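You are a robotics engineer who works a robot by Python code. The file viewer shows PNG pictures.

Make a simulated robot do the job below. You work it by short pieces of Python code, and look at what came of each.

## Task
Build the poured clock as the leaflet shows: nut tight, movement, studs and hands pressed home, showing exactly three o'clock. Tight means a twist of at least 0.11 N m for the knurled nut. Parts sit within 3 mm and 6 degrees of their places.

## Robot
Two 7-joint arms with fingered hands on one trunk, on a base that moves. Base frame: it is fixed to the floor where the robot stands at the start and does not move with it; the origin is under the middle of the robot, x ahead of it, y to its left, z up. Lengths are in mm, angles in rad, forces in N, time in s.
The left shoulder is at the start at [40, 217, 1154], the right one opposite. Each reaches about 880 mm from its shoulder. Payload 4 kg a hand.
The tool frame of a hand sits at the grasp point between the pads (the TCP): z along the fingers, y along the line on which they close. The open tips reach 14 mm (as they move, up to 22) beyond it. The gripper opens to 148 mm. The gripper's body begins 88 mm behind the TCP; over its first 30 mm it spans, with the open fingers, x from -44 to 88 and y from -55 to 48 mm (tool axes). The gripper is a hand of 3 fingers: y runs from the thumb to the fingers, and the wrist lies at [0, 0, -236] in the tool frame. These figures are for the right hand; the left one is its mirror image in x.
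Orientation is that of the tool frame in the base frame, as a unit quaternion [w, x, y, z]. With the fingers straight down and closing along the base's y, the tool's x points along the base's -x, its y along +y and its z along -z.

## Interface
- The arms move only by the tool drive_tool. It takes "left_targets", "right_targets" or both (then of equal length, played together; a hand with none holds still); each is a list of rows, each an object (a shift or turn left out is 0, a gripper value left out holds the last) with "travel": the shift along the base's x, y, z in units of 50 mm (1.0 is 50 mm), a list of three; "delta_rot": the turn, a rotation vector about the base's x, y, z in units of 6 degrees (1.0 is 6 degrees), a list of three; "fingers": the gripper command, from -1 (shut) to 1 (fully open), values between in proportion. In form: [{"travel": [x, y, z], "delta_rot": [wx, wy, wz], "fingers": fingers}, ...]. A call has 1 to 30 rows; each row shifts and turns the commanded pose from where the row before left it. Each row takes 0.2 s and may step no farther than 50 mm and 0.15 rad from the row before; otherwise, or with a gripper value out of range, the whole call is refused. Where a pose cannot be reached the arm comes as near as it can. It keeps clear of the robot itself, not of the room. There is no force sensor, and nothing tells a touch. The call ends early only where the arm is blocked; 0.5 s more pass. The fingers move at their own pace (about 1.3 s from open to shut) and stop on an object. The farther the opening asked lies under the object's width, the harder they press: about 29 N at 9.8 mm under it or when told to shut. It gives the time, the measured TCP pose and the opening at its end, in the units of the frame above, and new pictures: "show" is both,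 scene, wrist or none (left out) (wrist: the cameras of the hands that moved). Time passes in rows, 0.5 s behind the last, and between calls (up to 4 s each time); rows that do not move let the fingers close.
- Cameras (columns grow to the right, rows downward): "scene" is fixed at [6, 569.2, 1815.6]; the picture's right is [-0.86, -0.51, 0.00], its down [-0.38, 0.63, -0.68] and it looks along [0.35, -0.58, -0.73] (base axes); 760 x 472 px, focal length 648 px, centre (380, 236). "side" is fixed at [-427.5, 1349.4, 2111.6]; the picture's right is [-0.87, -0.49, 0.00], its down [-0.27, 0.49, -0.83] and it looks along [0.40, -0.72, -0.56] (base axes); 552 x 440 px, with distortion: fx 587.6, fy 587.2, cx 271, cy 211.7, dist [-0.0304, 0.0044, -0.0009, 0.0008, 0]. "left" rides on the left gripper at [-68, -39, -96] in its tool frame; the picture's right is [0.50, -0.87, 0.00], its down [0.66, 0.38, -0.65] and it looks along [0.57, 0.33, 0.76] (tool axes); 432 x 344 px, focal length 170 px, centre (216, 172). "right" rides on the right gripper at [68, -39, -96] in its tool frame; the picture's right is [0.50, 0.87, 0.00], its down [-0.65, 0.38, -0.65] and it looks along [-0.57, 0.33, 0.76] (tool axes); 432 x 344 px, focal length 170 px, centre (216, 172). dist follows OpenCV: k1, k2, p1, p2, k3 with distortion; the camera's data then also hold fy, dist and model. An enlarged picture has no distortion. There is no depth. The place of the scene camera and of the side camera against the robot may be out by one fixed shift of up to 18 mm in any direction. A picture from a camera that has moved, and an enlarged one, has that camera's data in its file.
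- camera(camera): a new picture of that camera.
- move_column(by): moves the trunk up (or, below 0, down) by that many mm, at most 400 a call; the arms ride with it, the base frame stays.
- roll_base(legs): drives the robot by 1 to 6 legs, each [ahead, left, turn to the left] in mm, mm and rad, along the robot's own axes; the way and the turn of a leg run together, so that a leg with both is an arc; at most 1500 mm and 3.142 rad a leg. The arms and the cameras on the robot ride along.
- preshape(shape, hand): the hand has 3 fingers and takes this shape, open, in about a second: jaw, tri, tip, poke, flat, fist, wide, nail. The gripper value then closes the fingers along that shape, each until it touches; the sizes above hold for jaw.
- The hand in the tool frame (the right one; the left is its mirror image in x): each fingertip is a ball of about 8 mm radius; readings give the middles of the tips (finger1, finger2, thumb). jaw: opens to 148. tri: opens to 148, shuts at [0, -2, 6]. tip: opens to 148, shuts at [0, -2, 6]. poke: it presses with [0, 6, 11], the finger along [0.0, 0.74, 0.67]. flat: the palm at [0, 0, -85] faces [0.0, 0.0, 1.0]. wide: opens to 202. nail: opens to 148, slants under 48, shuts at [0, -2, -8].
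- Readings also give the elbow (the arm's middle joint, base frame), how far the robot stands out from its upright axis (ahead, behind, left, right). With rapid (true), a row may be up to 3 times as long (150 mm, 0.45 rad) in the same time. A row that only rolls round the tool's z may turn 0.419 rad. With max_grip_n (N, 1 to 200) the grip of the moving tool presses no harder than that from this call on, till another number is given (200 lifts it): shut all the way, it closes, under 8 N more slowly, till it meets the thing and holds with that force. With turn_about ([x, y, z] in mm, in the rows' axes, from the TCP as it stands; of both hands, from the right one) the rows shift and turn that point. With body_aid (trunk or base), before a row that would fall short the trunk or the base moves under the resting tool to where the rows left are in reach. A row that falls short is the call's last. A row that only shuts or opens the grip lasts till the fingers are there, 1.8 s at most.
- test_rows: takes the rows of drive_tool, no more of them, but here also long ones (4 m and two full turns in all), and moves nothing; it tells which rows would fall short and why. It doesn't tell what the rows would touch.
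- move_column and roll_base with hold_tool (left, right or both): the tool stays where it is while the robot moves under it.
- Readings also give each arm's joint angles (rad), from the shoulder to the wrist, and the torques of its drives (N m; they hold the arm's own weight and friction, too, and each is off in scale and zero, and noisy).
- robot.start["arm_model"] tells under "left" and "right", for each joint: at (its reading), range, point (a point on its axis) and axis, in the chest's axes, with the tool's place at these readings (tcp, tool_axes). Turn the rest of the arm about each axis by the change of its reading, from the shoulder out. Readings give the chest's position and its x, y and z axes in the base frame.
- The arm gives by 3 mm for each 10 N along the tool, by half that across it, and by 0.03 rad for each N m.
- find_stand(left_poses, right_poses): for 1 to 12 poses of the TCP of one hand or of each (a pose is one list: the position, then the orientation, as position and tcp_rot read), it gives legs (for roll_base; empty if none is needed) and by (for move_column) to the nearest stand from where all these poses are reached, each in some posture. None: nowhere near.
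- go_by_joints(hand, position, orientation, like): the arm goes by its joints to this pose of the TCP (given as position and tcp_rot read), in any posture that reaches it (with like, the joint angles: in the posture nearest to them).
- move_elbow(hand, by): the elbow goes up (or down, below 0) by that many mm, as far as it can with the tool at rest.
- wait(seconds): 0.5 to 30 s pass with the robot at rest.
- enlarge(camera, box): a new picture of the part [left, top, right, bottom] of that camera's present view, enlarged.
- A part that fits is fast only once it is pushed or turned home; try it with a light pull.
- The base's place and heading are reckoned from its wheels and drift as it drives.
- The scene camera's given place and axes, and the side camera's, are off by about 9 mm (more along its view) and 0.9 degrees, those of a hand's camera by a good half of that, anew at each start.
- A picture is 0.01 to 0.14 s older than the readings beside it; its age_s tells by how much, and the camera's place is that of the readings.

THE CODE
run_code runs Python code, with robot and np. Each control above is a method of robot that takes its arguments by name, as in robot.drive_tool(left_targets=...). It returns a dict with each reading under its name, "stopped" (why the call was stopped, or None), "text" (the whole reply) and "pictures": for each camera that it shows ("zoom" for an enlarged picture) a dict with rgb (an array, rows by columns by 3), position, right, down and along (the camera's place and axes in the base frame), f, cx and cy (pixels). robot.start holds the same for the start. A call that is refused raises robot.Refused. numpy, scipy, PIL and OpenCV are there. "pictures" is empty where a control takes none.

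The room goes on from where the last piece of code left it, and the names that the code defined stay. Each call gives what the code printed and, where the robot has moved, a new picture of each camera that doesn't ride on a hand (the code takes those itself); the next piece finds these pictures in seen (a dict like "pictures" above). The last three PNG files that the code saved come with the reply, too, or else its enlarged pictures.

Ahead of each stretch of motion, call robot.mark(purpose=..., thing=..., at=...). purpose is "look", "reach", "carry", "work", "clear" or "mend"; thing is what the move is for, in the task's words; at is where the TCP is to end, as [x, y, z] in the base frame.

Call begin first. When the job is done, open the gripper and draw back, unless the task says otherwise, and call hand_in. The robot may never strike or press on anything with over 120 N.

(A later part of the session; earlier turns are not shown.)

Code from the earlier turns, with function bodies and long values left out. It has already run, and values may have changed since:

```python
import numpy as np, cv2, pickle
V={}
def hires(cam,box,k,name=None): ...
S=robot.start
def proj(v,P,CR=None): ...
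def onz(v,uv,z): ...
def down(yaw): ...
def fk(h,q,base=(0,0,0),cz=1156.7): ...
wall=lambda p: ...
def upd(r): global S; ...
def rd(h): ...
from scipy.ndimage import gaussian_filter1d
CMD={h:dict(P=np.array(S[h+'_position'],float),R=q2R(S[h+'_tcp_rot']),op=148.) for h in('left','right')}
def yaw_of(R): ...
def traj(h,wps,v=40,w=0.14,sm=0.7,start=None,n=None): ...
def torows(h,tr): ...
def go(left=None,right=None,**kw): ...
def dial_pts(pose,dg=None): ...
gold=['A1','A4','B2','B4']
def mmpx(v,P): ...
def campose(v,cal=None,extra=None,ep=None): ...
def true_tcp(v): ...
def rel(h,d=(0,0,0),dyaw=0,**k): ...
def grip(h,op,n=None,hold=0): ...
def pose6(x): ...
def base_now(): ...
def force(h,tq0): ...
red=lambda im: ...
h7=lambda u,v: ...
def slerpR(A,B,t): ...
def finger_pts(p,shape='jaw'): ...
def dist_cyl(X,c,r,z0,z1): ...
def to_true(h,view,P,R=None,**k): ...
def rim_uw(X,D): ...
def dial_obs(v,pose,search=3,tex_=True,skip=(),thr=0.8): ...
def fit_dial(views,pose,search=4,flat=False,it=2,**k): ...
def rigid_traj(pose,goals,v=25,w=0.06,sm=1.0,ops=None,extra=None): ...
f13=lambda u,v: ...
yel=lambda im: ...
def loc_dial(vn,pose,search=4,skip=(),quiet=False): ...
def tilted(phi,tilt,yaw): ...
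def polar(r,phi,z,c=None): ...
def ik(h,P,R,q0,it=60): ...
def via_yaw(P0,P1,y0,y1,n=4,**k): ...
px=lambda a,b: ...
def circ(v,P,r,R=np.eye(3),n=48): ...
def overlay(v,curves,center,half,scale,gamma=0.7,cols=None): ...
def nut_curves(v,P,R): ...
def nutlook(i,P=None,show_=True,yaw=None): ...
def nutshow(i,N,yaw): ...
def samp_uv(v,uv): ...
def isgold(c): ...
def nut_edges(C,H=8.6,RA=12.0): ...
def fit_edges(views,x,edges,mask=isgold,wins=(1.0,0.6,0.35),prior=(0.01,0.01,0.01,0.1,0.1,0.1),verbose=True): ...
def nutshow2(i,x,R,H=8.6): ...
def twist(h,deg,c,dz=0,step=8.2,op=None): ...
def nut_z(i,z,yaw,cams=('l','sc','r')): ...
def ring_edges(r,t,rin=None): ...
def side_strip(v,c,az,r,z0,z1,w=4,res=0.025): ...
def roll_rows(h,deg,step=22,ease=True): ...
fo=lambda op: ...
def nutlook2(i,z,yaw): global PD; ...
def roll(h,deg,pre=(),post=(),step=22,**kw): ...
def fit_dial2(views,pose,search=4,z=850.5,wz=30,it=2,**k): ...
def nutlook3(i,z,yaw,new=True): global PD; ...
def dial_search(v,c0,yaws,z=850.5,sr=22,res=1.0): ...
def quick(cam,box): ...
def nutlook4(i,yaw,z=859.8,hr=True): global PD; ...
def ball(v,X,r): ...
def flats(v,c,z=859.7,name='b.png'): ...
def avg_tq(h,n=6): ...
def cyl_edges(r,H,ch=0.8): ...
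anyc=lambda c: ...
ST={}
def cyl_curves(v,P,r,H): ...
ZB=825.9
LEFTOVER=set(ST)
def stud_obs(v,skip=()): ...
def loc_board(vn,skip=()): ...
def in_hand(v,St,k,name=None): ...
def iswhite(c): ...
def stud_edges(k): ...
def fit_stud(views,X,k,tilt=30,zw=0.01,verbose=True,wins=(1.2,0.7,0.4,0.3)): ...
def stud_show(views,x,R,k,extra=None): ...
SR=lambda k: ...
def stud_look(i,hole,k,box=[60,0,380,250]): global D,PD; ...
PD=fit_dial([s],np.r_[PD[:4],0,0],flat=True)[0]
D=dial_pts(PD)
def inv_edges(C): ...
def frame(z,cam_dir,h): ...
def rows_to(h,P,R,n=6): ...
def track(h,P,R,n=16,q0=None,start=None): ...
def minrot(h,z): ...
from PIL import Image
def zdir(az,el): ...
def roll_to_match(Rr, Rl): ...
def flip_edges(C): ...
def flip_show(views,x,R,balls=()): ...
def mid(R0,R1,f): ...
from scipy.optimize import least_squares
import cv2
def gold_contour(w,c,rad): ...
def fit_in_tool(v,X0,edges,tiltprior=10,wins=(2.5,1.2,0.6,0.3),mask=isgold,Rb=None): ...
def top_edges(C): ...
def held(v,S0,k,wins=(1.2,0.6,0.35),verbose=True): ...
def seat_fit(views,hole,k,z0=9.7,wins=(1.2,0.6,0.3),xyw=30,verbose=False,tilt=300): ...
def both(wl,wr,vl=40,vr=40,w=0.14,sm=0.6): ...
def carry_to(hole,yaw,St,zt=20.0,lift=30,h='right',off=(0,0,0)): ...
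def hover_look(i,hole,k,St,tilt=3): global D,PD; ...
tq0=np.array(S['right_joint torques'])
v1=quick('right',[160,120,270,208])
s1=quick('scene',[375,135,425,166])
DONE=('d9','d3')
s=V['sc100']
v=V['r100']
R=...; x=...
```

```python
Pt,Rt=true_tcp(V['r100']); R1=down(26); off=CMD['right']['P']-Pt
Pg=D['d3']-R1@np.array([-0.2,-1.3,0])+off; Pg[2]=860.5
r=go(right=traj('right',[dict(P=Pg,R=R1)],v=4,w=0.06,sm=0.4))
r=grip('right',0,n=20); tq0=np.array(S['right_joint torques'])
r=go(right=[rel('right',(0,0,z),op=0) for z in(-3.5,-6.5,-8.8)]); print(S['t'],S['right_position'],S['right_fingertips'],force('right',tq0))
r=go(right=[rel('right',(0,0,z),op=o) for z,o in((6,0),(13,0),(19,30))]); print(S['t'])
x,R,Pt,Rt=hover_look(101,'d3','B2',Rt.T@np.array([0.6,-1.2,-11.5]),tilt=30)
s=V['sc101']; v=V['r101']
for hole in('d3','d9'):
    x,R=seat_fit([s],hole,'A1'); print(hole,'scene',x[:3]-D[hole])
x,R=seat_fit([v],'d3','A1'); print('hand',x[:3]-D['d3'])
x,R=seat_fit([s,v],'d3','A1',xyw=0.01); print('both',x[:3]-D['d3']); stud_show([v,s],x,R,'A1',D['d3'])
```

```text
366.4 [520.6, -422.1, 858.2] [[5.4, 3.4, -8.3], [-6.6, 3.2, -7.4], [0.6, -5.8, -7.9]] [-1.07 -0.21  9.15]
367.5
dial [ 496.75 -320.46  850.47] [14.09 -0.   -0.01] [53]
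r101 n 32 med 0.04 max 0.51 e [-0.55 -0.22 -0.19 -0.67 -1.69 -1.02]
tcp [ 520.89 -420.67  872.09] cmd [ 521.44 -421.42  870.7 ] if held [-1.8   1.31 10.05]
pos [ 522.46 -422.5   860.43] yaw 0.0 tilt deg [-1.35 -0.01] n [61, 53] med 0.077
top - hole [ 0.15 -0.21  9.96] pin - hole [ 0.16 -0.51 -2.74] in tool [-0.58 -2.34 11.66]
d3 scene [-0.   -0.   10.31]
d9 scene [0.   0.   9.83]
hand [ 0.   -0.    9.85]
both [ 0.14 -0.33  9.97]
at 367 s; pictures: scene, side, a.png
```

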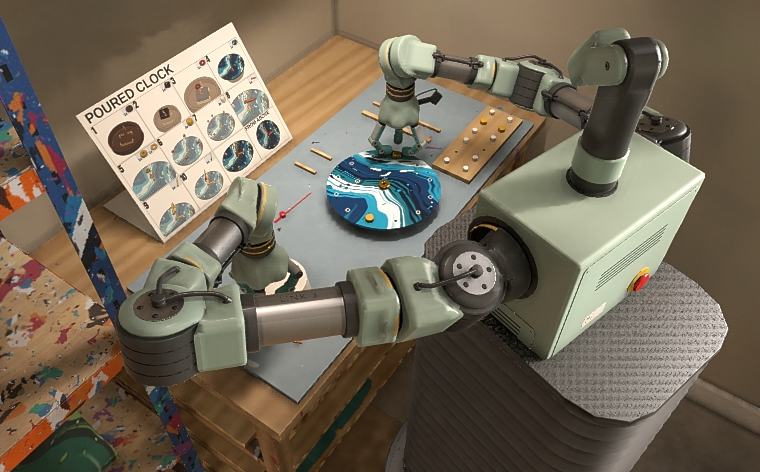

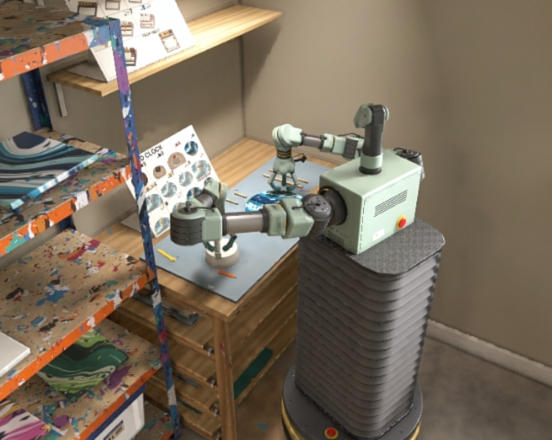

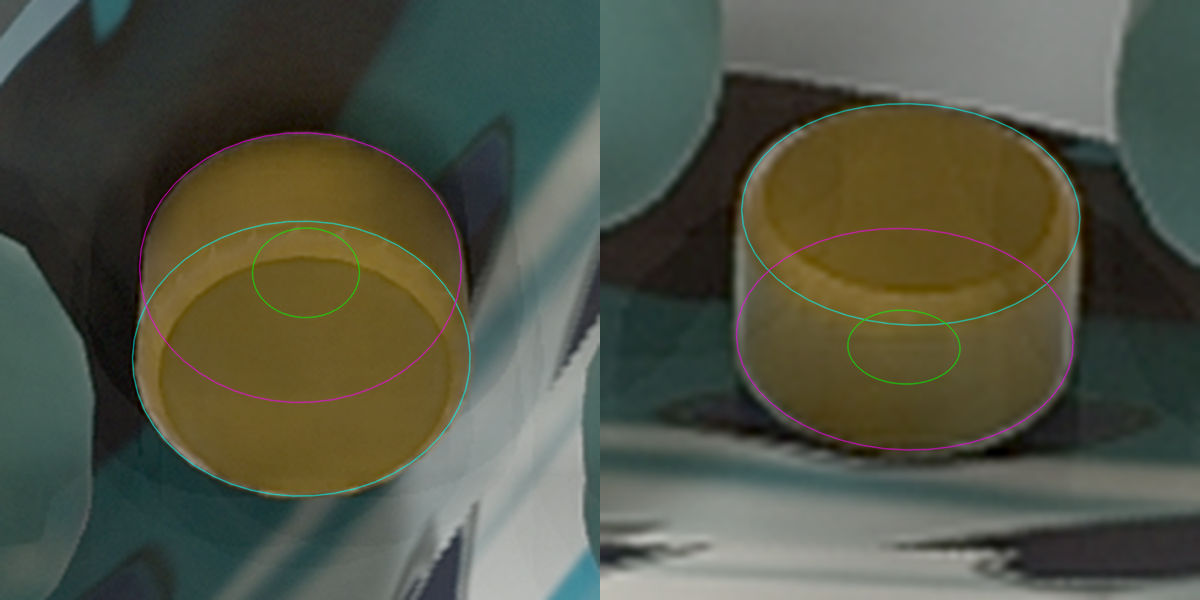

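```python
print(S['right_joint angles'],S['right_elbow'])
def swivel(h,q,dz):
    p,R,pts,axs=fk(h,q,base_now(),S['chest position'][2]); z0=pts[3][2]; q=np.array(q,float)
    for i in range(400):
        p_,r_,pts,axs=fk(h,q,base_now(),S['chest position'][2]); J=np.vstack([np.cross(axs,p_-pts).T/300,axs.T]); nv=np.linalg.svd(J)[2][-1]
        dze=sum(np.cross(axs[j],pts[3]-pts[j])[2]*nv[j] for j in range(3))
        if abs(pts[3][2]-z0-dz)<2: break
        q=q+nv*np.sign(dze)*np.sign(z0+dz-pts[3][2])*0.01; q,_,_=ik(h,p,R,q,it=3)
    return q,pts
q0=np.array(S['right_joint angles'])
for dz in(0,80,140,190):
    q,pts=swivel('right',q0,dz); print('dz',dz,np.round(q,2),np.round(pts[3]))
    for k,yaw in(('A4',-34),('B4',26),('A5',-34),('B5',26),('B0',26)):
        m,q1,p1=track('right',ST[k],down(yaw),n=8,q0=q); print('  ',k,round(m,2),np.round(p1[3]),round(wall(p1[3])),round(wall(p1[5])),np.round(q1,2))
    for hole,yaw in(('d12',26),('d6',26),('d10',26)):
        m,q1,p1=track('right',D[hole],down(yaw),n=8,q0=q); print('  ',hole,round(m,2),np.round(p1[3]),np.round(q1,2))
r=robot.enlarge(camera='scene',box=[420,0,740,200]); Image.fromarray(r['pictures']['zoom']['rgb']).save('a.png')
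```

```text
[1.244, 0.398, -1.148, 1.471, 2.053, -2.283, -0.583] [275.7, -547.0, 1051.8]
dz 0 [ 1.24  0.4  -1.15  1.47  2.05 -2.28 -0.58] [ 277. -555. 1055.]
   A4 0.61 [ 137. -657. 1053.] 129 133 [ 1.11  0.86 -1.04  1.36  1.94 -2.05 -0.24]
   B4 0.58 [  88. -666. 1032.] 117 133 [ 0.92  0.96 -0.83  1.57  1.97 -2.18 -1.17]
   A5 0.61 [ 140. -657. 1055.] 130 88 [ 1.11  0.85 -0.99  1.2   1.9  -2.05 -0.41]
   B5 0.58 [  90. -666. 1033.] 117 88 [ 0.92  0.95 -0.77  1.42  1.94 -2.18 -1.34]
   B0 0.54 [ 148. -643. 1026.] 144 314 [ 1.04  0.8  -1.1   1.97  2.04 -2.2  -0.55]
   d12 0.36 [ 348. -414. 1053.] [ 1.25 -0.04 -1.13  0.97  1.81 -2.17 -0.73]
   d6 0.48 [ 249. -580. 1040.] [ 1.2   0.5  -1.32  2.04  2.09 -2.21 -0.13]
   d10 0.4 [ 342. -425. 1042.] [ 1.24  0.   -1.29  1.39  1.97 -2.21 -0.3 ]
dz 80 [ 1.51  0.45 -1.61  1.47  2.08 -1.81 -0.78] [ 280. -572. 1133.]
   A4 0.79 [ 141. -669. 1124.] 117 133 [ 1.46  0.91 -1.66  1.36  2.04 -1.65 -0.38]
   B4 0.79 [  89. -684. 1110.] 99 133 [ 1.34  1.05 -1.5   1.57  1.99 -1.74 -1.33]
   A5 0.79 [ 141. -669. 1121.] 118 88 [ 1.44  0.91 -1.63  1.2   2.06 -1.67 -0.54]
   B5 0.79 [  87. -685. 1108.] 98 88 [ 1.33  1.06 -1.47  1.42  2.01 -1.74 -1.49]
   B0 0.54 [ 159. -660. 1111.] 128 314 [ 1.41  0.85 -1.64  1.97  1.94 -1.73 -0.72]
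   d12 0.41 [ 356. -431. 1112.] [ 1.46  0.01 -1.6   0.98  2.05 -1.79 -0.85]
   d6 0.48 [ 263. -589. 1127.] [ 1.5   0.51 -1.72  2.04  1.97 -1.73 -0.31]
   d10 0.43 [ 354. -438. 1121.] [ 1.49  0.02 -1.67  1.39  2.05 -1.75 -0.47]
dz 140 [ 1.72  0.41 -1.96  1.47  2.17 -1.49 -0.93] [ 287. -561. 1193.]
   A4 0.43 [ 157. -663. 1177.] 124 133 [ 1.72  0.86 -2.13  1.36  2.16 -1.37 -0.51]
   B4 0.59 [ 100. -684. 1159.] 100 133 [ 1.65  1.03 -1.97  1.57  2.04 -1.48 -1.43]
   A5 0.47 [ 155. -664. 1168.] 123 88 [ 1.68  0.86 -2.1   1.2   2.22 -1.41 -0.67]
   B5 0.6 [  97. -685. 1154.] 99 88 [ 1.62  1.04 -1.94  1.42  2.08 -1.5  -1.59]
   B0 0.51 [ 177. -653. 1178.] 136 314 [ 1.71  0.8  -2.05  1.97  1.91 -1.4  -0.82]
   d12 0.38 [ 360. -424. 1154.] [ 1.6  -0.02 -1.92  0.98  2.26 -1.55 -0.97]
   d6 0.48 [ 277. -571. 1204.] [ 1.76  0.44 -2.05  2.04  1.92 -1.34 -0.44]
   d10 0.38 [ 359. -423. 1181.] [ 1.68 -0.02 -1.97  1.39  2.17 -1.42 -0.62]
dz 190 [ 1.88  0.31 -2.27  1.47  2.3  -1.22 -1.1 ] [ 296. -535. 1243.]
   A4 0.02 [ 183. -643. 1224.] 147 133 [ 1.91  0.73 -2.54  1.36  2.35 -1.1  -0.69]
   B4 0.2 [ 120. -674. 1205.] 111 133 [ 1.88  0.94 -2.37  1.57  2.12 -1.23 -1.55]
   A5 0.07 [ 178. -649. 1207.] 140 88 [ 1.85  0.76 -2.5   1.2   2.42 -1.18 -0.83]
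   B5 0.23 [ 114. -678. 1195.] 107 88 [ 1.84  0.96 -2.33  1.42  2.19 -1.27 -1.7 ]
   B0 0.13 [ 205. -624. 1245.] 167 314 [ 1.95  0.65 -2.44  1.97  1.92 -1.03 -0.95]
   d12 0.31 [ 363. -406. 1187.] [ 1.71 -0.08 -2.2   0.98  2.47 -1.36 -1.1 ]
   d6 0.19 [ 292. -522. 1277.] [ 1.98  0.28 -2.38  2.04  1.93 -0.93 -0.59]
   d10 0.29 [ 359. -392. 1230.] [ 1.83 -0.12 -2.23  1.39  2.34 -1.15 -0.8 ]
at 367 s; pictures: a.png
```

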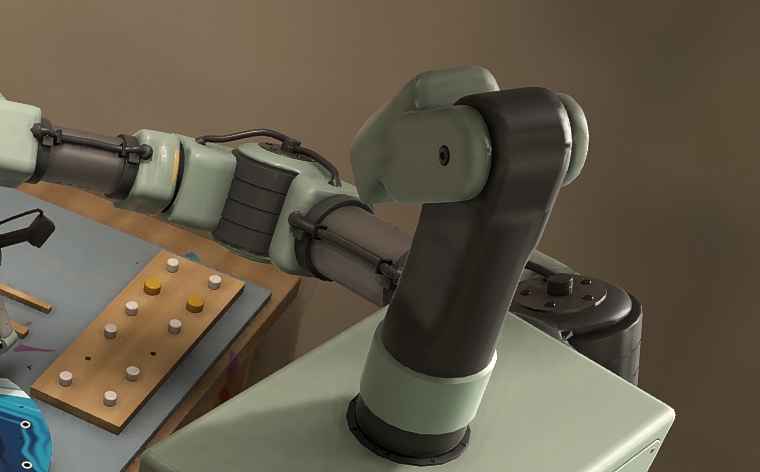

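```python
IDX=[102]
def nxt(): IDX[0]+=1; return IDX[0]
def seg_dist(a,b,c):
    a,b,c=[np.array(p[:2],float) for p in(a,b,c)]; t=np.clip((c-a)@(b-a)/((b-a)@(b-a)),0,1); return np.linalg.norm(a+t*(b-a)-c)
def hop(h,P1,R1,op=None,up=14,zc=None,vend=7):
    c=CMD[h]; o={} if op is None else dict(op=op)
    if zc is None: zc=892. if seg_dist(c['P'],P1,PD)<62 else 877.
    dxy=(P1-c['P'])[:2]; u=np.r_[dxy/np.linalg.norm(dxy),0]; w=[]
    if c['P'][2]<zc-12: w.append(dict(P=c['P']+[0,0,min(up,zc-c['P'][2]-8)],v=11))
    w+=[dict(P=np.r_[c['P'][:2],zc]+u*18,R=mid(c['R'],R1,0.1),v=28),dict(P=np.r_[P1[:2],zc if P1[2]>850 else min(zc,868)]-u*12,R=mid(c['R'],R1,0.96),v=42,**o),dict(P=P1+[0,0,6],R=R1,v=16,**o),dict(P=P1,v=vend,**o)]
    return traj(h,w,sm=0.55)
UC=np.array([-0.868,0.497,0]); SG=np.array([-0.3,-1.6,0])
def to_stud(k,yaw):
    R1=down(yaw); P1=np.r_[(ST[k]-R1@SG)[:2],839.]+[0.2,-0.2,0]
    robot.mark(purpose='reach',thing=('gold' if k in gold else 'white')+' stud',at=(P1-[0,0,14]).tolist())
    r=go(right=hop('right',P1,R1,op=2*SR(k)[0]+12)); print('t',S['t'],'elbow-wall',round(wall(np.array(S['right_elbow']))),S['right_opening'])
    return board_look(k)
def board_look(k,save=True):
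    nm='r%d'%nxt(); v=hires('right',[40,0,400,260],5,nm); loc_board(nm); Pt,Rt=true_tcp(v)
    x,R=fit_edges([v],np.r_[ST[k],0,0,0],stud_edges(k),mask=(isgold if k in gold else iswhite),wins=(1.5,0.7,0.3),prior=(.01,.01,300,100,300,300),verbose=False)
    e=Rt.T@(x[:3]-Pt); print('tcp',Pt,'cmd',CMD['right']['P'],'stud-grid',(x[:3]-ST[k])[:2],'in tool',e)
    if save: stud_show([v],x,R,k); Image.fromarray(v['rgb']).resize((1080,780)).save('b.png')
    return e,Rt
e,Rt=to_stud('B4',26)
```

```text
t 370.2 elbow-wall 123 28.3
r103 e [ 0.77 -0.81 -1.58  0.21 -2.3   0.12] {'m10': 0.04, 'm21': 0.05, 'B1': 0.09, 'A3': 0.13, 'A4': 0.29, 'B4': 0.09, 'B5': 0.09, 'B3': 0.08}
tcp [ 363.12 -667.68  839.28] cmd [ 364.42 -667.94  839.  ] stud-grid [0.19 0.29] in tool [-1.54 -1.95  3.89]
at 370 s; pictures: scene, side, a.png, b.png
```

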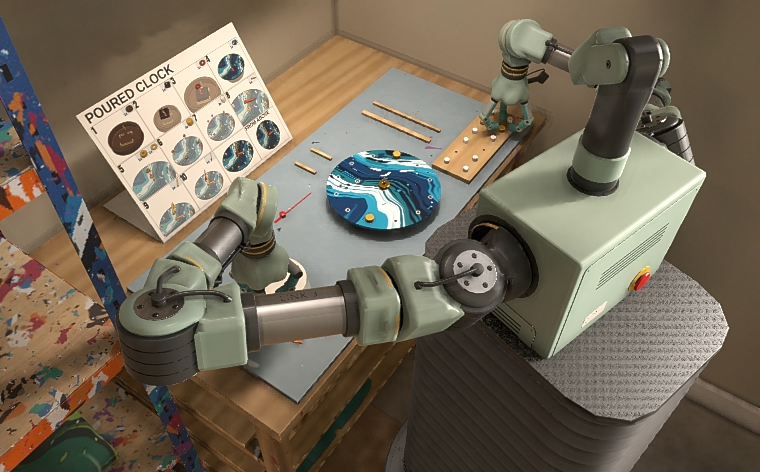

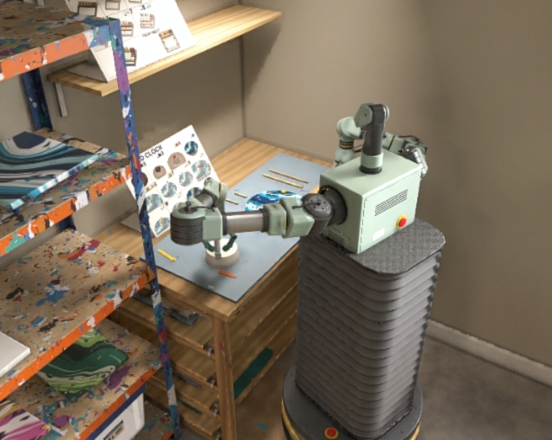

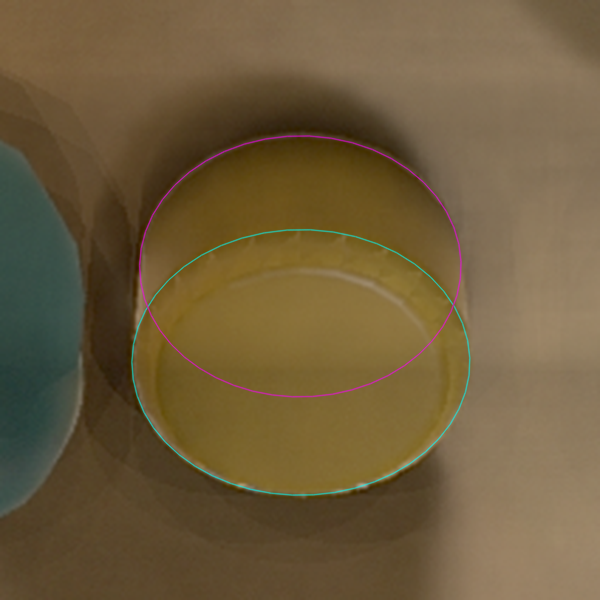

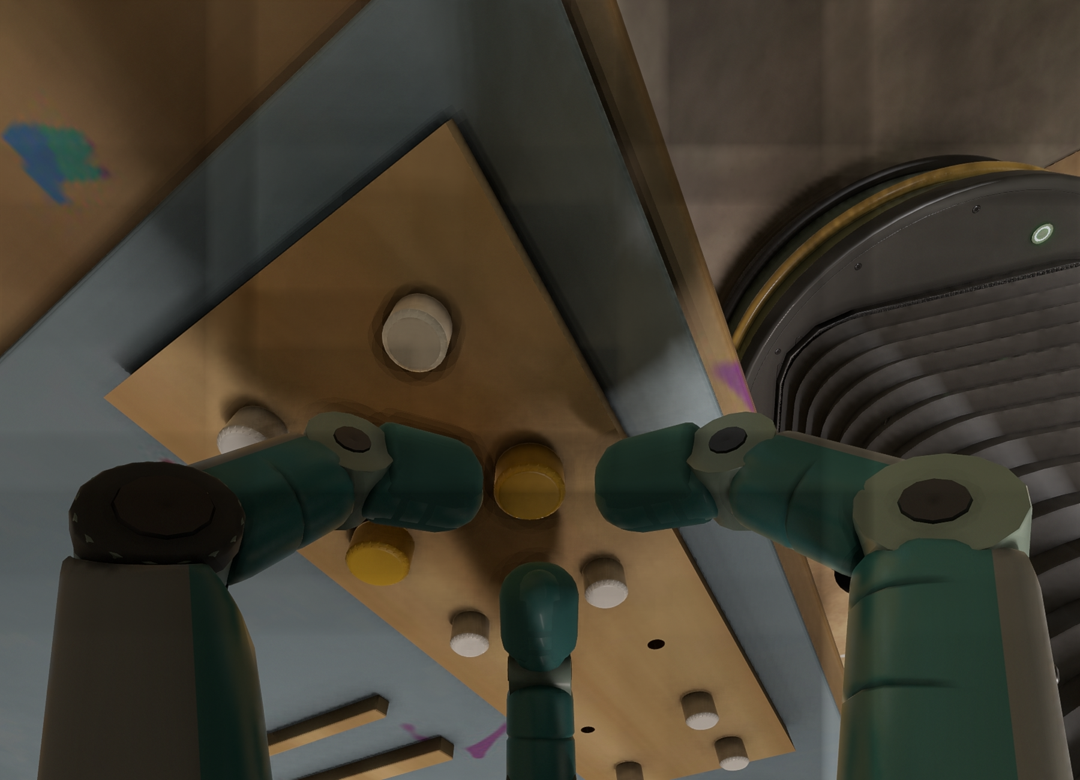

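```python
def take(k,e,Rt,depth=-11.0,n=8):
    d=Rt@(e-np.r_[SG[:2],e[2]]); dz=-(e[2]-depth+0.7)
    r=go(right=traj('right',[rel('right',(d[0],d[1],-3.5)),rel('right',(d[0],d[1],dz))],v=5.5,sm=0.45))
    e2,Rt=board_look(k,save=False)
    if abs(e2[2]-depth)>0.8 or np.linalg.norm((e2-SG)[:2])>1.5:
        d=Rt@(e2-np.r_[SG[:2],depth]); r=go(right=[rel('right',d,op=CMD['right']['op'])]); e2,Rt=board_look(k,save=False)
    r=grip('right',0,n=n); print('held',S['right_opening'],S['right_fingertips']); LEFTOVER.discard(k)
    return np.r_[SG[:2],e2[2]-0.3]
DOFF=np.array([0.0,-0.9,-1.6])
def to_hole(hole,yaw,k,St,zt=18.5):
    R1=down(yaw); P1=D[hole]+[0,0,zt]-R1@St+DOFF
    robot.mark(purpose='carry',thing=('gold' if k in gold else 'white')+" stud to the %s o'clock hole"%hole[1:],at=(P1-[0,0,8]).tolist())
    r=go(right=hop('right',P1,R1)); print('t',S['t'],S['right_opening'],S['right_fingertips'])
    return look2(hole,k,St)
def fit_held(views,Pt,Rt,St,k,wins=(1.3,0.8,0.5,0.3),uw=0.6,zw=0.1,tilt=3):
    """fit with the stud's place between the fingers as a soft prior along the hand camera's view"""
    X0=Pt+Rt@St; edges=stud_edges(k); mask=isgold if k in gold else iswhite
    x=np.r_[X0,0,0,0]; Rf=pose6
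    for win in wins:
        obs=[]
        for v in views:
            R=Rf(x); C=campose(v)[0]; P,Tn=edges(R.T@(C-x[:3])); X=P@R.T+x[:3]
            uv=proj(v,X); tv=proj(v,X+0.1*Tn@R.T)-uv; tv/=np.linalg.norm(tv,axis=1)[:,None]; nv=np.c_[-tv[:,1],tv[:,0]]
            mp=mmpx(v,x[:3]); ts=np.arange(-win-0.4,win+0.41,0.04)
            c=np.mean([samp_uv(v,uv[:,None]+nv[:,None]*(ts/mp)[None,:,None]+tv[:,None]*o/mp) for o in(-0.3,0,0.3)],0)
            g=np.linalg.norm(gaussian_filter1d(np.log(c+12),3,axis=1,order=1),axis=2)[:,10:-10]; i=g.argmax(1); kk=np.arange(len(i))
            ok=(i>0)&(i<g.shape[1]-1)&(g.max(1)>0.012)&(mask(c[kk,i+2])|mask(c[kk,i+18]))
            obs.append((v,P[ok],(uv+nv*(ts[10:-10][i]/mp)[:,None])[ok],nv[ok],mp))
        def res(x):
            R=Rf(x); t=Rt.T@(x[:3]-Pt)
            a=np.concatenate([((proj(v,P@R.T+x[:3])-u)*n).sum(1)*mp for v,P,u,n,mp in obs if len(P)]); fs=0.06+0.1*win
            a=np.sign(a)*fs*np.sqrt(np.log1p((a/fs)**2))
            return np.r_[a,(t@UC+0.85)*uw,(t[2]-St[2])*zw,x[3]*100,x[4:]*tilt]
        x=least_squares(res,x).x
    return x,Rf(x),[len(o[1]) for o in obs]
def look2(hole,k,St,scene=None,tilt=3):
    global PD,D
    i=nxt(); v=hires('right',[40,0,400,260],5,'r%d'%i); s=hires('scene',[320,130,450,250],6,'sc%d'%i)
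    pd,res,n=fit_dial2([s],PD,z=850.47,skip=DONE); print('dial',pd[:3],np.degrees(pd[3:]),n)
    if n[0]>20: PD=pd; D=dial_pts(PD[:4])
    loc_dial('r%d'%i,PD,skip=DONE+(hole,)); Pt,Rt=true_tcp(v); print('cmd-true',CMD['right']['P']-Pt)
    if scene is None:
        az=np.degrees(np.arctan2(*(campose(s)[0]-Pt)[1::-1])); scene=abs((az-(yaw_of(Rt)+90)+60)%120-60)<16
    x,R,n=fit_held([v,s] if scene else [v],Pt,Rt,St,k,tilt=tilt); tip=x[:3]-R[:,2]*(SR(k)[1]+3); St=Rt.T@(x[:3]-Pt)
    print('top-hole',x[:3]-D[hole],'pin-hole',tip-D[hole],'tilt',np.degrees(x[4:]),'in tool',St,n); stud_show([v,s],x,R,k,D[hole])
    return x,R,St
St=take('B4',e,Rt)
x,R,St=to_hole('d12',26,'B4',St)
```

```text
r104 e [ 0.24 -1.34 -0.34 -0.47 -2.83  1.3 ] {'m21': 0.04, 'A3': 0.08, 'A4': 0.21, 'B4': 0.07, 'B5': 0.1, 'B3': 0.07}
tcp [ 365.8  -668.79  823.67] cmd [ 365.69 -667.72  823.41] stud-grid [0.19 0.46] in tool [  0.22   0.37 -11.73]
r105 e [ 0.4   0.42 -0.62 -0.61 -2.14  0.71] {'m21': 0.08, 'A3': 0.12, 'A4': 0.24, 'B4': 0.08, 'B5': 0.08, 'B3': 0.05}
tcp [ 364.58 -666.84  824.42] cmd [ 364.35 -666.17  824.14] stud-grid [0.18 0.42] in tool [  0.01  -1.97 -10.98]
held 14.1 [[12.2, 6.6, -8.4], [-12.0, 7.1, -8.5], [-0.7, -15.9, -8.6]]
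t 378.0 0.0 [[5.8, 2.1, -7.6], [-7.4, 1.9, -6.4], [-0.2, -7.2, -8.0]]
dial [ 496.75 -320.46  850.47] [14.09 -0.   -0.  ] [47]
r106 n 11 med 0.12 max 0.68 e [-1.11  0.2   0.48 -1.18  0.17  0.42]
cmd-true [ 1.66 -0.49 -0.61]
Traceback (most recent call last):
  File "code199", line 15, in to_hole
    return look2(hole,k,St)
  File "code199", line 45, in look2
    x,R,n=fit_held([v,s] if scene else [v],Pt,Rt,St,k,tilt=tilt); tip=x[:3]-R[:,2]*(SR(k)[1]+3); St=Rt.T@(x[:3]-Pt)
          ~~~~~~~~^^^^^^^^^^^^^^^^^^^^^^^^^^^^^^^^^^^^^^^^^^^^^^
  File "code199", line 35, in fit_held
    x=least_squares(res,x).x
      ~~~~~~~~~~~~~^^^^^^^
  File "code199", line 32, in res
    a=np.concatenate([((proj(v,P@R.T+x[:3])-u)*n).sum(1)*mp for v,P,u,n,mp in obs if len(P)]); fs=0.06+0.1*win
ValueError: need at least one array to concatenate
at 378 s; pictures: scene, side, 3561_zoom.png, 3562_zoom.png, 3563_zoom.png
```

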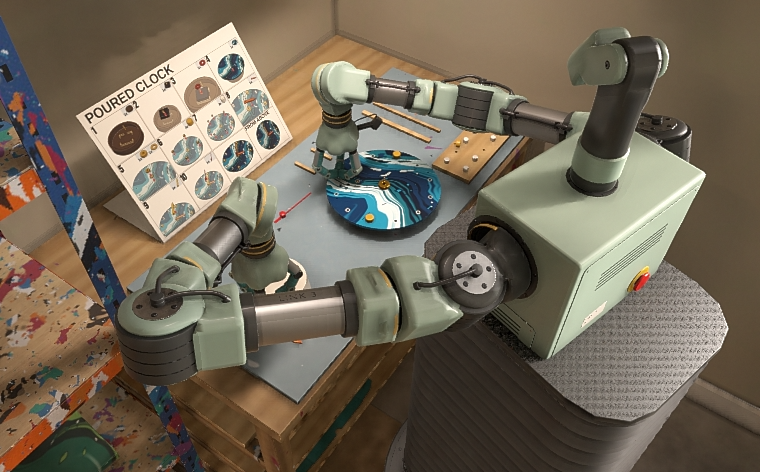

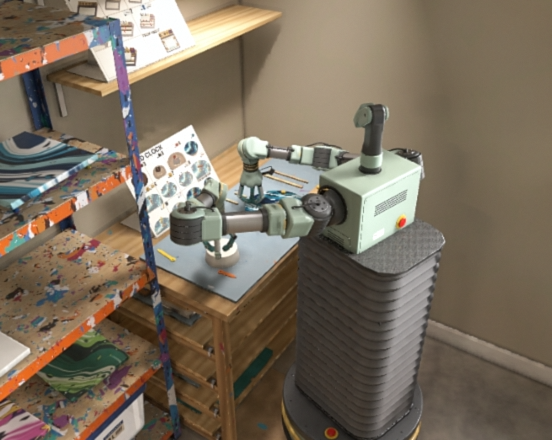

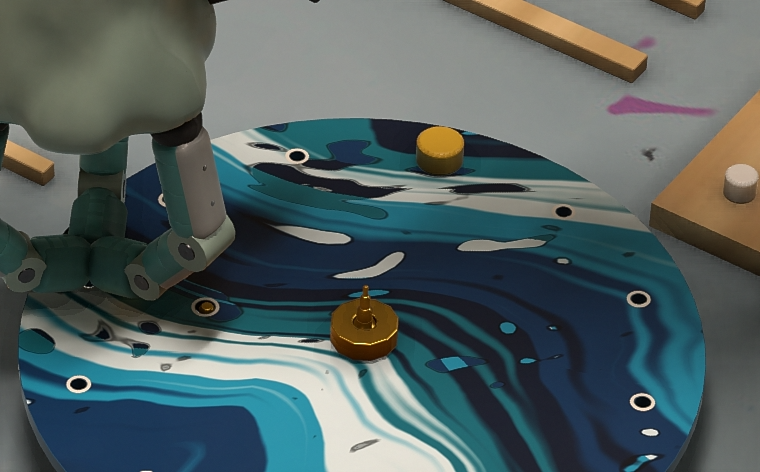

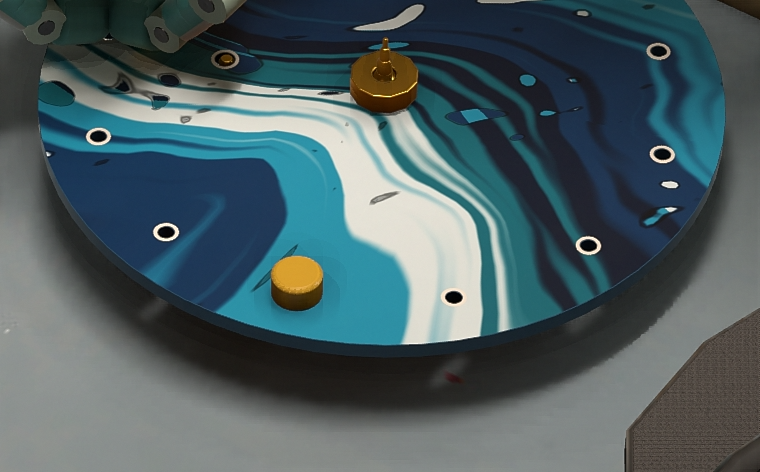

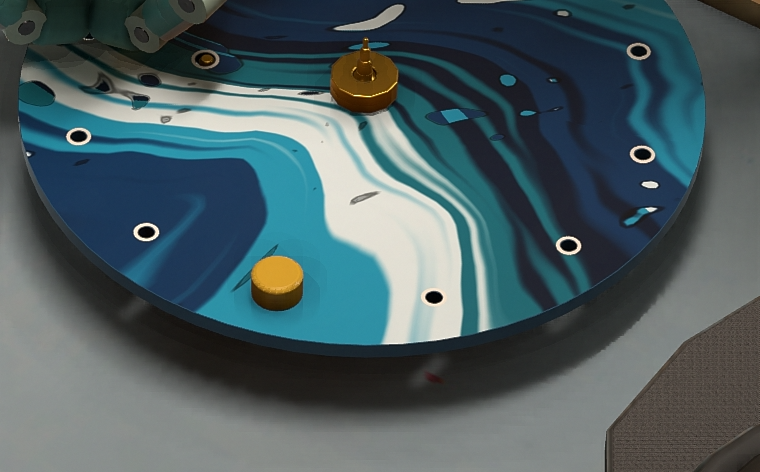

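```python
s=hires('scene',[430,100,530,190],6,'sc107')
for k in('B4','A4'):
    x,R=fit_edges([s],np.r_[ST[k],0,0,0],stud_edges(k),mask=isgold,wins=(2,0.8,0.3),prior=(.01,.01,300,100,300,300)); print(k,x[:3]-ST[k])
Image.fromarray(s['rgb']).resize((1200,1080),Image.BICUBIC).save('a.png')
t=hop('right',np.array([598,-295,858.]),down(26)) if False else None
c0=dict(CMD['right']); CMD['right']=dict(P=np.array([364.35,-666.17,824.14]),R=down(26),op=0)
print([np.round(p['P']-CMD['right']['P'],1) for p in hop('right',c0['P'],down(26))][:6]); CMD['right']=c0
```

```text
pos [ 365.19 -669.05  835.4 ] yaw 0.0 tilt deg [0. 0.] n [0] med nan
B4 [0. 0. 0.]
pos [ 415.43 -668.67  835.4 ] yaw 0.0 tilt deg [ 0. -0.] n [5] med 0.021
A4 [ 0.34  3.38 -0.  ]
[array([0. , 0.1, 3.9]), array([ 1.1,  1.7, 15.2]), array([ 5.7,  9.1, 34.7]), array([17. , 27. , 49.9]), array([36.2, 57.6, 52.8]), array([57.2, 91.1, 52.9])]
at 378 s; pictures: a.png
```

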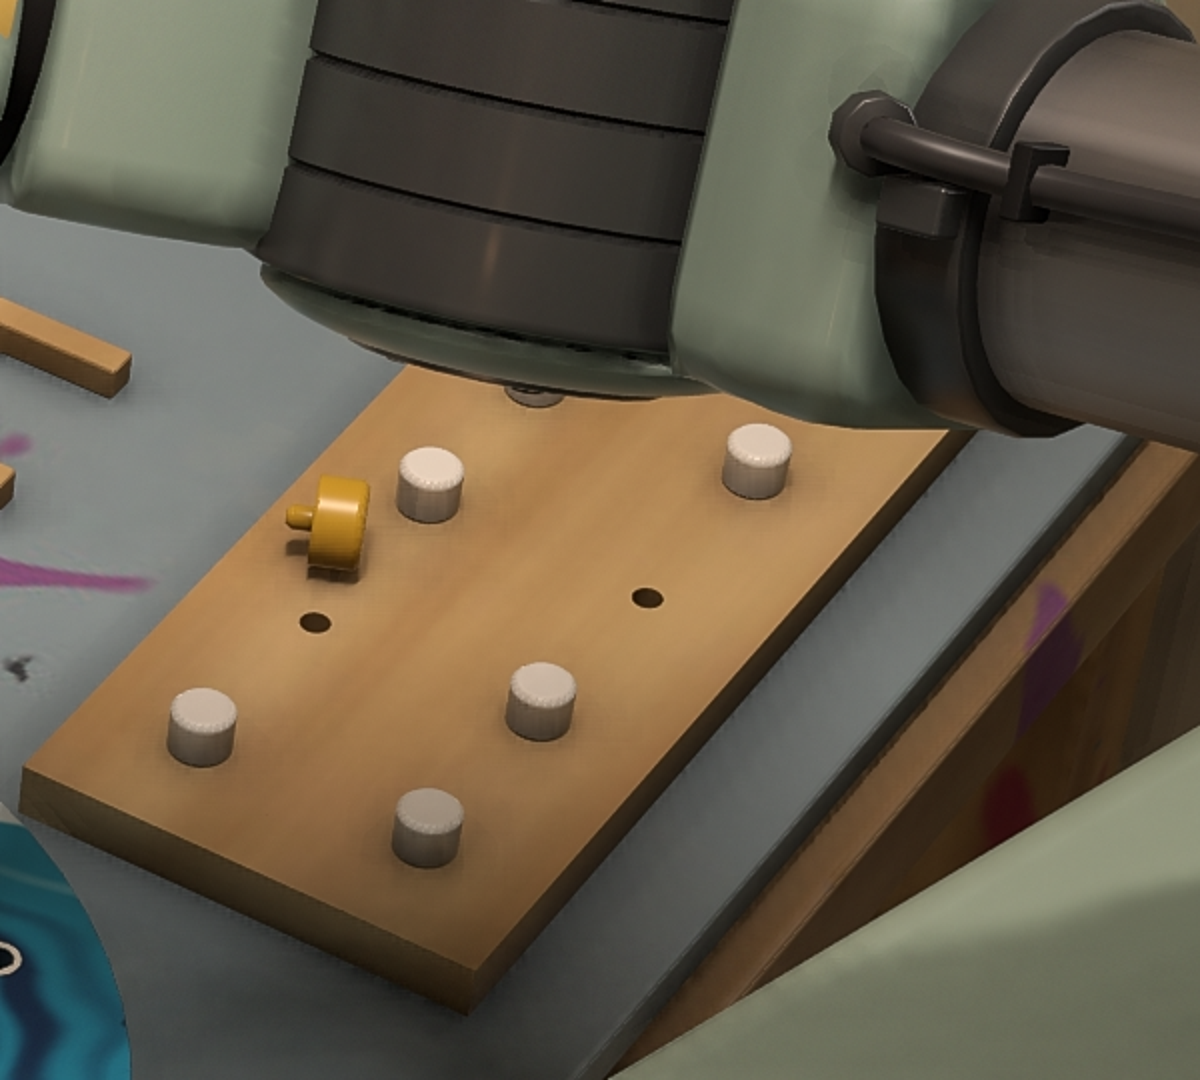

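```python
s=V['sc107']
def lie_R(az): 
    a=np.radians(az); p=np.array([np.cos(a),np.sin(a),0]); z=-p; x=np.array([0,0,1.]); return np.c_[x,np.cross(z,x),z]
def lie_curves(w,c,az,r=9,H=9.7):
    R=lie_R(az); return [circ(w,c+R[:,2]*(H/2-1),r,R),circ(w,c-R[:,2]*H/2,r,R),circ(w,c-R[:,2]*H/2,2.5,R),circ(w,c-R[:,2]*(H/2+5.7),1.6,R)]
c=onz(s,np.array([339,523])/2,ZB+9); tip=onz(s,np.array([287,517])/2,ZB+9); print(c,tip,np.degrees(np.arctan2(*(tip-c)[1::-1])))
def sil_edges(C,r=9,H=9.7):
    """origin mid-head, z toward the top face; outline as seen from C"""
    E=[]; az=np.arctan2(C[1],C[0]); sgn=np.sign(C[2])
    for a in az+np.radians(np.arange(0,360,6)):
        n=np.array([np.cos(a),np.sin(a),0]); t=np.array([-n[1],n[0],0]); cc=np.cos(a-az)
        if cc>0.2 or C[2]<-H: E.append((n*r+[0,0,-H/2],t))
        if cc>0.2 and C[2]<H: E.append((n*(r-1.2)+[0,0,H/2],t))
        if cc<0.0 and C[2]>3*H: E.append((n*r+[0,0,H/2-0.95],t))
    for sg in(1,-1):
        a=az+sg*np.pi/2; n=np.array([np.cos(a),np.sin(a),0])
        for z in np.arange(-4,3.1,0.7): E.append((n*r+[0,0,z],np.array([0,0,1.])))
        if C[2]<H*2:
            for z in np.arange(0.8,3.9,0.5): E.append((n*2.5+[0,0,-H/2-z],np.array([0,0,1.])))
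    return np.array([e[0] for e in E]),np.array([e[1] for e in E])
def fit_lying(views,c,az,wins=(1.2,0.7,0.4)):
    x=np.r_[c[:2],az]
    for win in wins:
        obs=[]
        for v in views:
            R=lie_R(x[2]); c=np.r_[x[:2],ZB+9]; C=campose(v)[0]; P,Tn=sil_edges(R.T@(C-c)); X=P@R.T+c
            uv=proj(v,X); tv=proj(v,X+0.1*Tn@R.T)-uv; tv/=np.linalg.norm(tv,axis=1)[:,None]; nv=np.c_[-tv[:,1],tv[:,0]]
            mp=mmpx(v,c); ts=np.arange(-win-0.4,win+0.41,0.04)
            cc=np.mean([samp_uv(v,uv[:,None]+nv[:,None]*(ts/mp)[None,:,None]+tv[:,None]*o/mp) for o in(-0.3,0,0.3)],0)
            g=np.linalg.norm(gaussian_filter1d(np.log(cc+12),3,axis=1,order=1),axis=2)[:,10:-10]; i=g.argmax(1)
            ok=(i>0)&(i<g.shape[1]-1)&(g.max(1)>0.01)
            obs.append((v,P[ok],(uv+nv*(ts[10:-10][i]/mp)[:,None])[ok],nv[ok],mp))
        q=least_squares(lambda x:np.concatenate([((proj(v,P@lie_R(x[2]).T+np.r_[x[:2],ZB+9])-u)*n).sum(1)*mp for v,P,u,n,mp in obs]),x,loss='cauchy',f_scale=0.06+0.1*win); x=q.x
    print('lying',x,[len(o[1]) for o in obs],'med %.3f'%np.median(np.abs(q.fun)))
    return np.r_[x[:2],ZB+9],x[2]
def lie_show(views,c,az,extra=(),hh=22):
    ims=[]
    for w in views:
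        h=int(hh/mmpx(w,c)); im=overlay(w,lie_curves(w,c,az)+[circ(w,e,3) for e in extra],proj(w,c),h,300/h,gamma=0.7)[0]; ims.append(cv2.resize(im,(600,600)))
    Image.fromarray(np.hstack(ims)).save('a.png')
LC,LA=fit_lying([s],c,25); HA1=np.r_[ST['A1'][:2],ZB]; lie_show([s],LC,LA,[HA1],hh=30)
p=np.array([np.cos(np.radians(LA)),np.sin(np.radians(LA)),0]); q=np.array([-p[1],p[0],0])
for k in('A0','A1','A2','B1','B2'): print(k,(ST[k]-LC)@p,(ST[k]-LC)@q)
for uv in ([25,766],[410,365],[470,966]): print(onz(s,np.array(uv)/2,ZB))
```

```text
[ 429.41 -557.31  834.9 ] [ 439.03 -553.51  834.9 ] 21.562455773945924
lying [ 429.53 -557.28   20.39] [67] med 0.118
A0 20.14131852076159 61.88801675865017
A1 1.7250008803536518 20.778585425103316
A2 -16.691316760054246 -20.33084590844343
B1 -44.003391508251916 40.975717141109875
B2 -62.41970914865981 -0.13371419243686583
[ 453.07 -469.36  825.9 ]
[ 443.09 -620.72  825.9 ]
[ 355.   -463.26  825.9 ]
at 378 s; pictures: a.png
```

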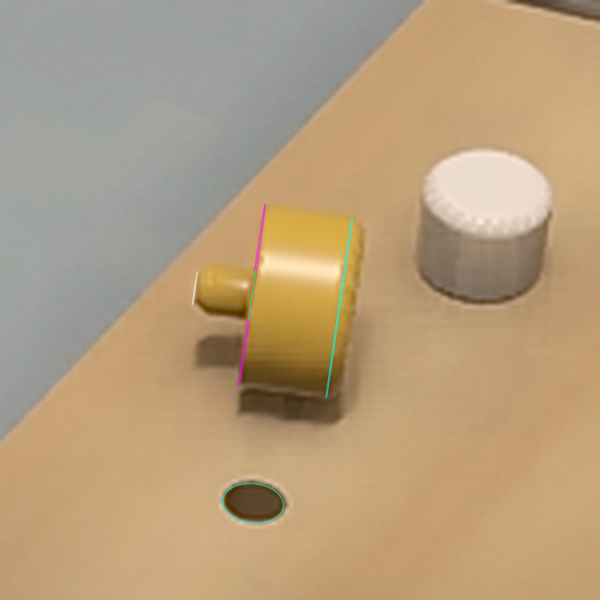

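```python
print(S['t'],CMD['right']['P'],S['right_opening'])
def pq(az): a=np.radians(az); return np.array([np.cos(a),np.sin(a),0]),np.array([-np.sin(a),np.cos(a),0])
p,q=pq(LA); R1=down(LA-90); GC=np.array([0.,-0.6,0])
P1=LC+3.0*p-R1@GC; P1[2]=845.5
robot.mark(purpose='mend',thing='gold stud lying on its side on the stud board',at=[P1[0],P1[1],823.5])
t=hop('right',P1,R1,op=26,zc=880); print([np.round(a['P']) for a in t])
r=go(right=t); print(S['t'],S['right_opening'],S['right_joint angles'])
nm='r%d'%nxt(); v=hires('right',[40,0,400,260],5,nm); loc_board(nm); Pt,Rt=true_tcp(v); s=hires('scene',[430,100,530,190],6,'sc%d'%IDX[0])
print('tcp',Pt,'cmd',CMD['right']['P'],yaw_of(Rt))
c,az=fit_lying([v],LC,LA,wins=(1.5,0.8,0.4)); print(c-LC,az,'in tool',Rt.T@(c-Pt)); lie_show([v,s],c,az,[HA1],hh=30)
Image.fromarray(v['rgb']).resize((1080,780)).save('b.png')
```

```text
378.0 [ 597.6  -294.5   856.09] 0.0
[array([ 598., -295.,  860.]), array([ 596., -297.,  869.]), array([ 590., -307.,  876.]), array([ 578., -325.,  879.]), array([ 565., -347.,  878.]), array([ 551., -369.,  877.]), array([ 537., -391.,  876.]), array([ 523., -413.,  875.]), array([ 509., -435.,  874.]), array([ 495., -457.,  873.]), array([ 481., -479.,  871.]), array([ 467., -501.,  870.]), array([ 454., -523.,  869.]), array([ 442., -542.,  866.]), array([ 435., -552.,  856.]), array([ 433., -556.,  848.]), array([ 433., -556.,  846.])]
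382.4 24.6 [1.26, 0.815, -1.304, 1.66, 2.004, -1.984, 0.756]
r107 e [-0.07 -1.05 -1.4  -0.45  0.35 -0.89] {'m14': 0.04, 'm20': 0.16, 'm21': 0.46, 'B1': 0.14, 'A3': 0.15, 'B3': 0.08, 'A0': 0.12}
tcp [ 432.37 -556.14  846.8 ] cmd [ 432.91 -556.02  845.5 ] -69.79593932270853
lying [ 429.35 -557.21   16.13] [70] med 0.114
[-0.18  0.07  0.  ] 16.12550936168856 in tool [ 0.06 -3.23 11.9 ]
at 382 s; pictures: scene, side, a.png, b.png
```

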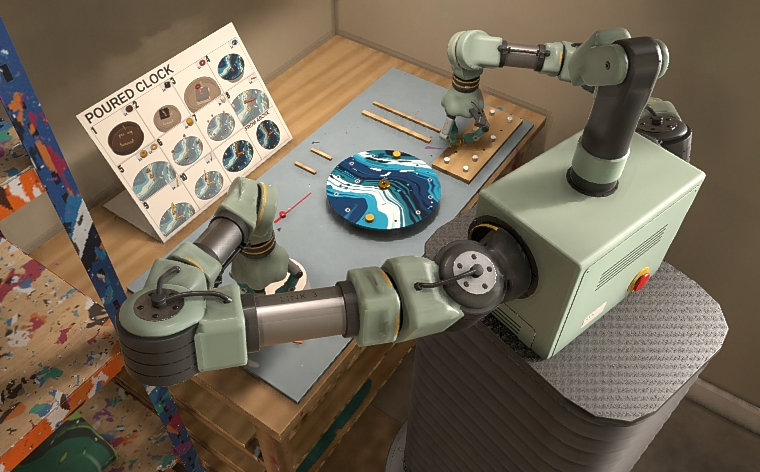

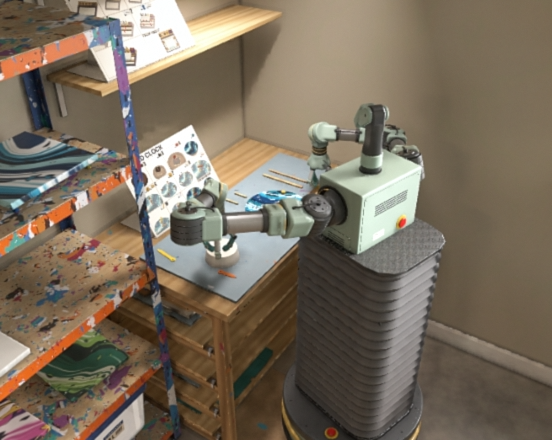

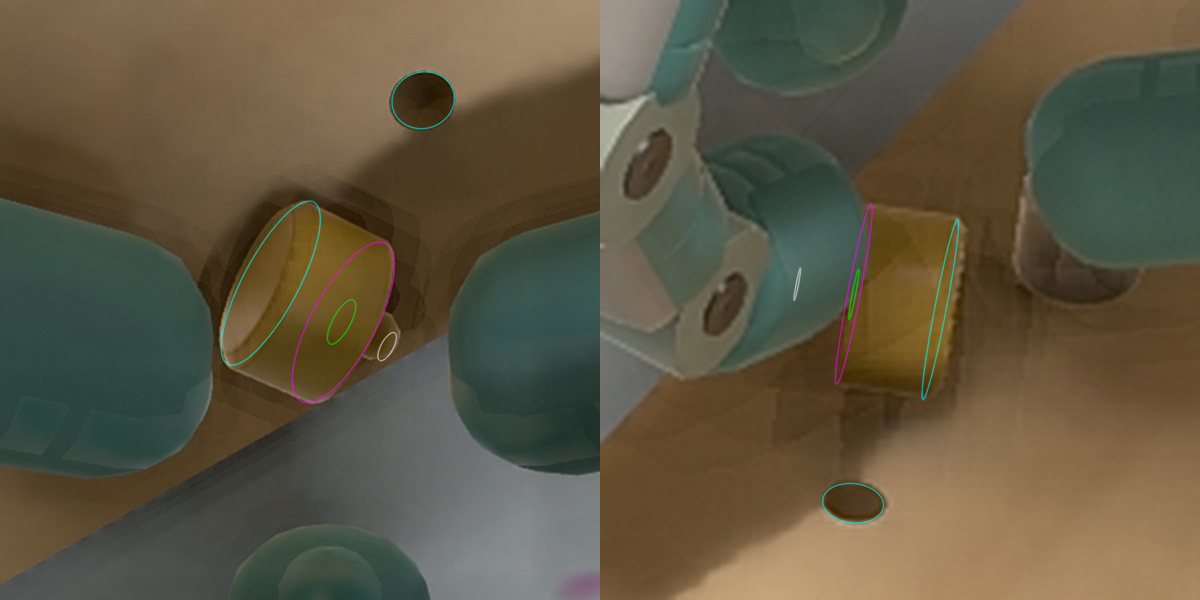

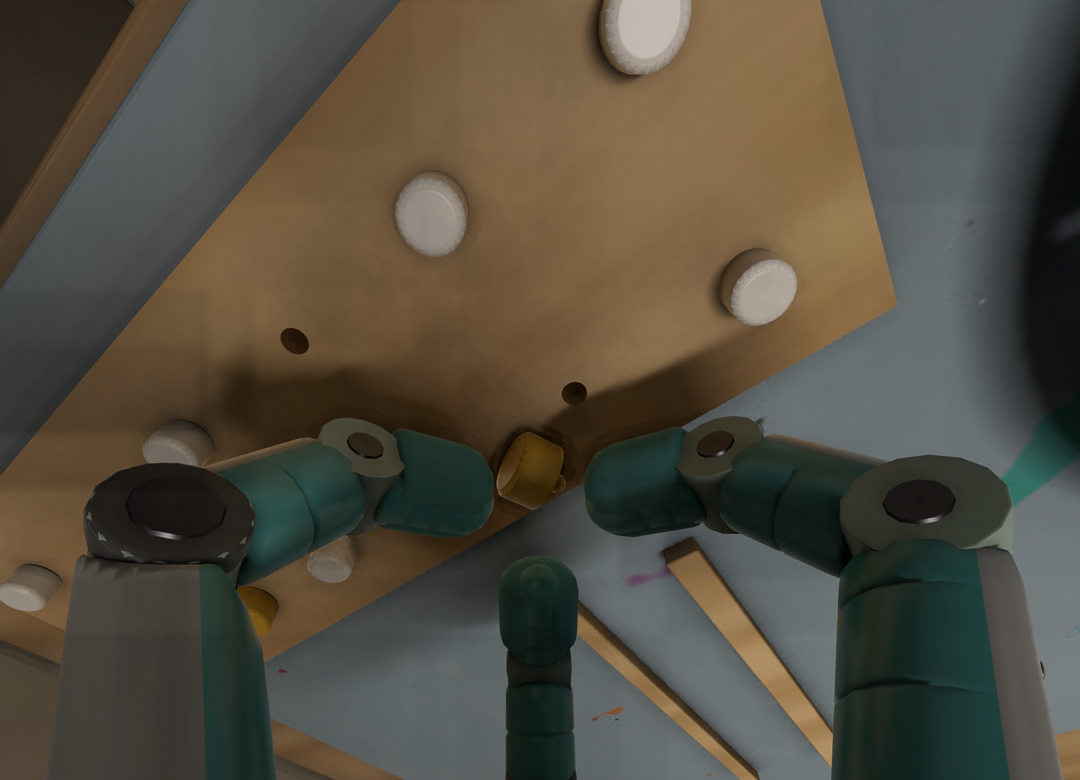

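```python
LC=c.copy(); LA=19.0
r=go(right=traj('right',[rel('right',(0,0,-22.8),dyaw=-1.2)],v=6,sm=0.5))
nm='r%d'%nxt(); v=hires('right',[40,0,400,260],5,nm); loc_board(nm); Pt,Rt=true_tcp(v)
print('tcp',Pt,'cmd',CMD['right']['P'],yaw_of(Rt),S['right_fingertips'])
c,az=fit_lying([v],LC,LA,wins=(1.0,0.6,0.4)); print(c-LC,az,'in tool',Rt.T@(c-Pt)); lie_show([v],c,az,[HA1],hh=30)
```

```text
r108 e [ 0.26 -0.04  0.21  0.14 -1.4  -0.76] {'m20': 0.4, 'm21': 0.52, 'A2': 0.05, 'B1': 0.3, 'A3': 0.06, 'A0': 0.07}
tcp [ 432.02 -555.35  823.84] cmd [ 432.91 -556.02  822.7 ] -70.8510493735507 [[16.5, 10.0, -7.1], [-17.7, 9.6, -7.2], [-0.1, -20.6, -8.3]]
lying [ 429.37 -557.05   17.74] [69] med 0.066
[0.02 0.16 0.  ] 17.739686580727493 in tool [ -0.73  -3.04 -11.07]
at 384 s; pictures: scene, side, a.png
```

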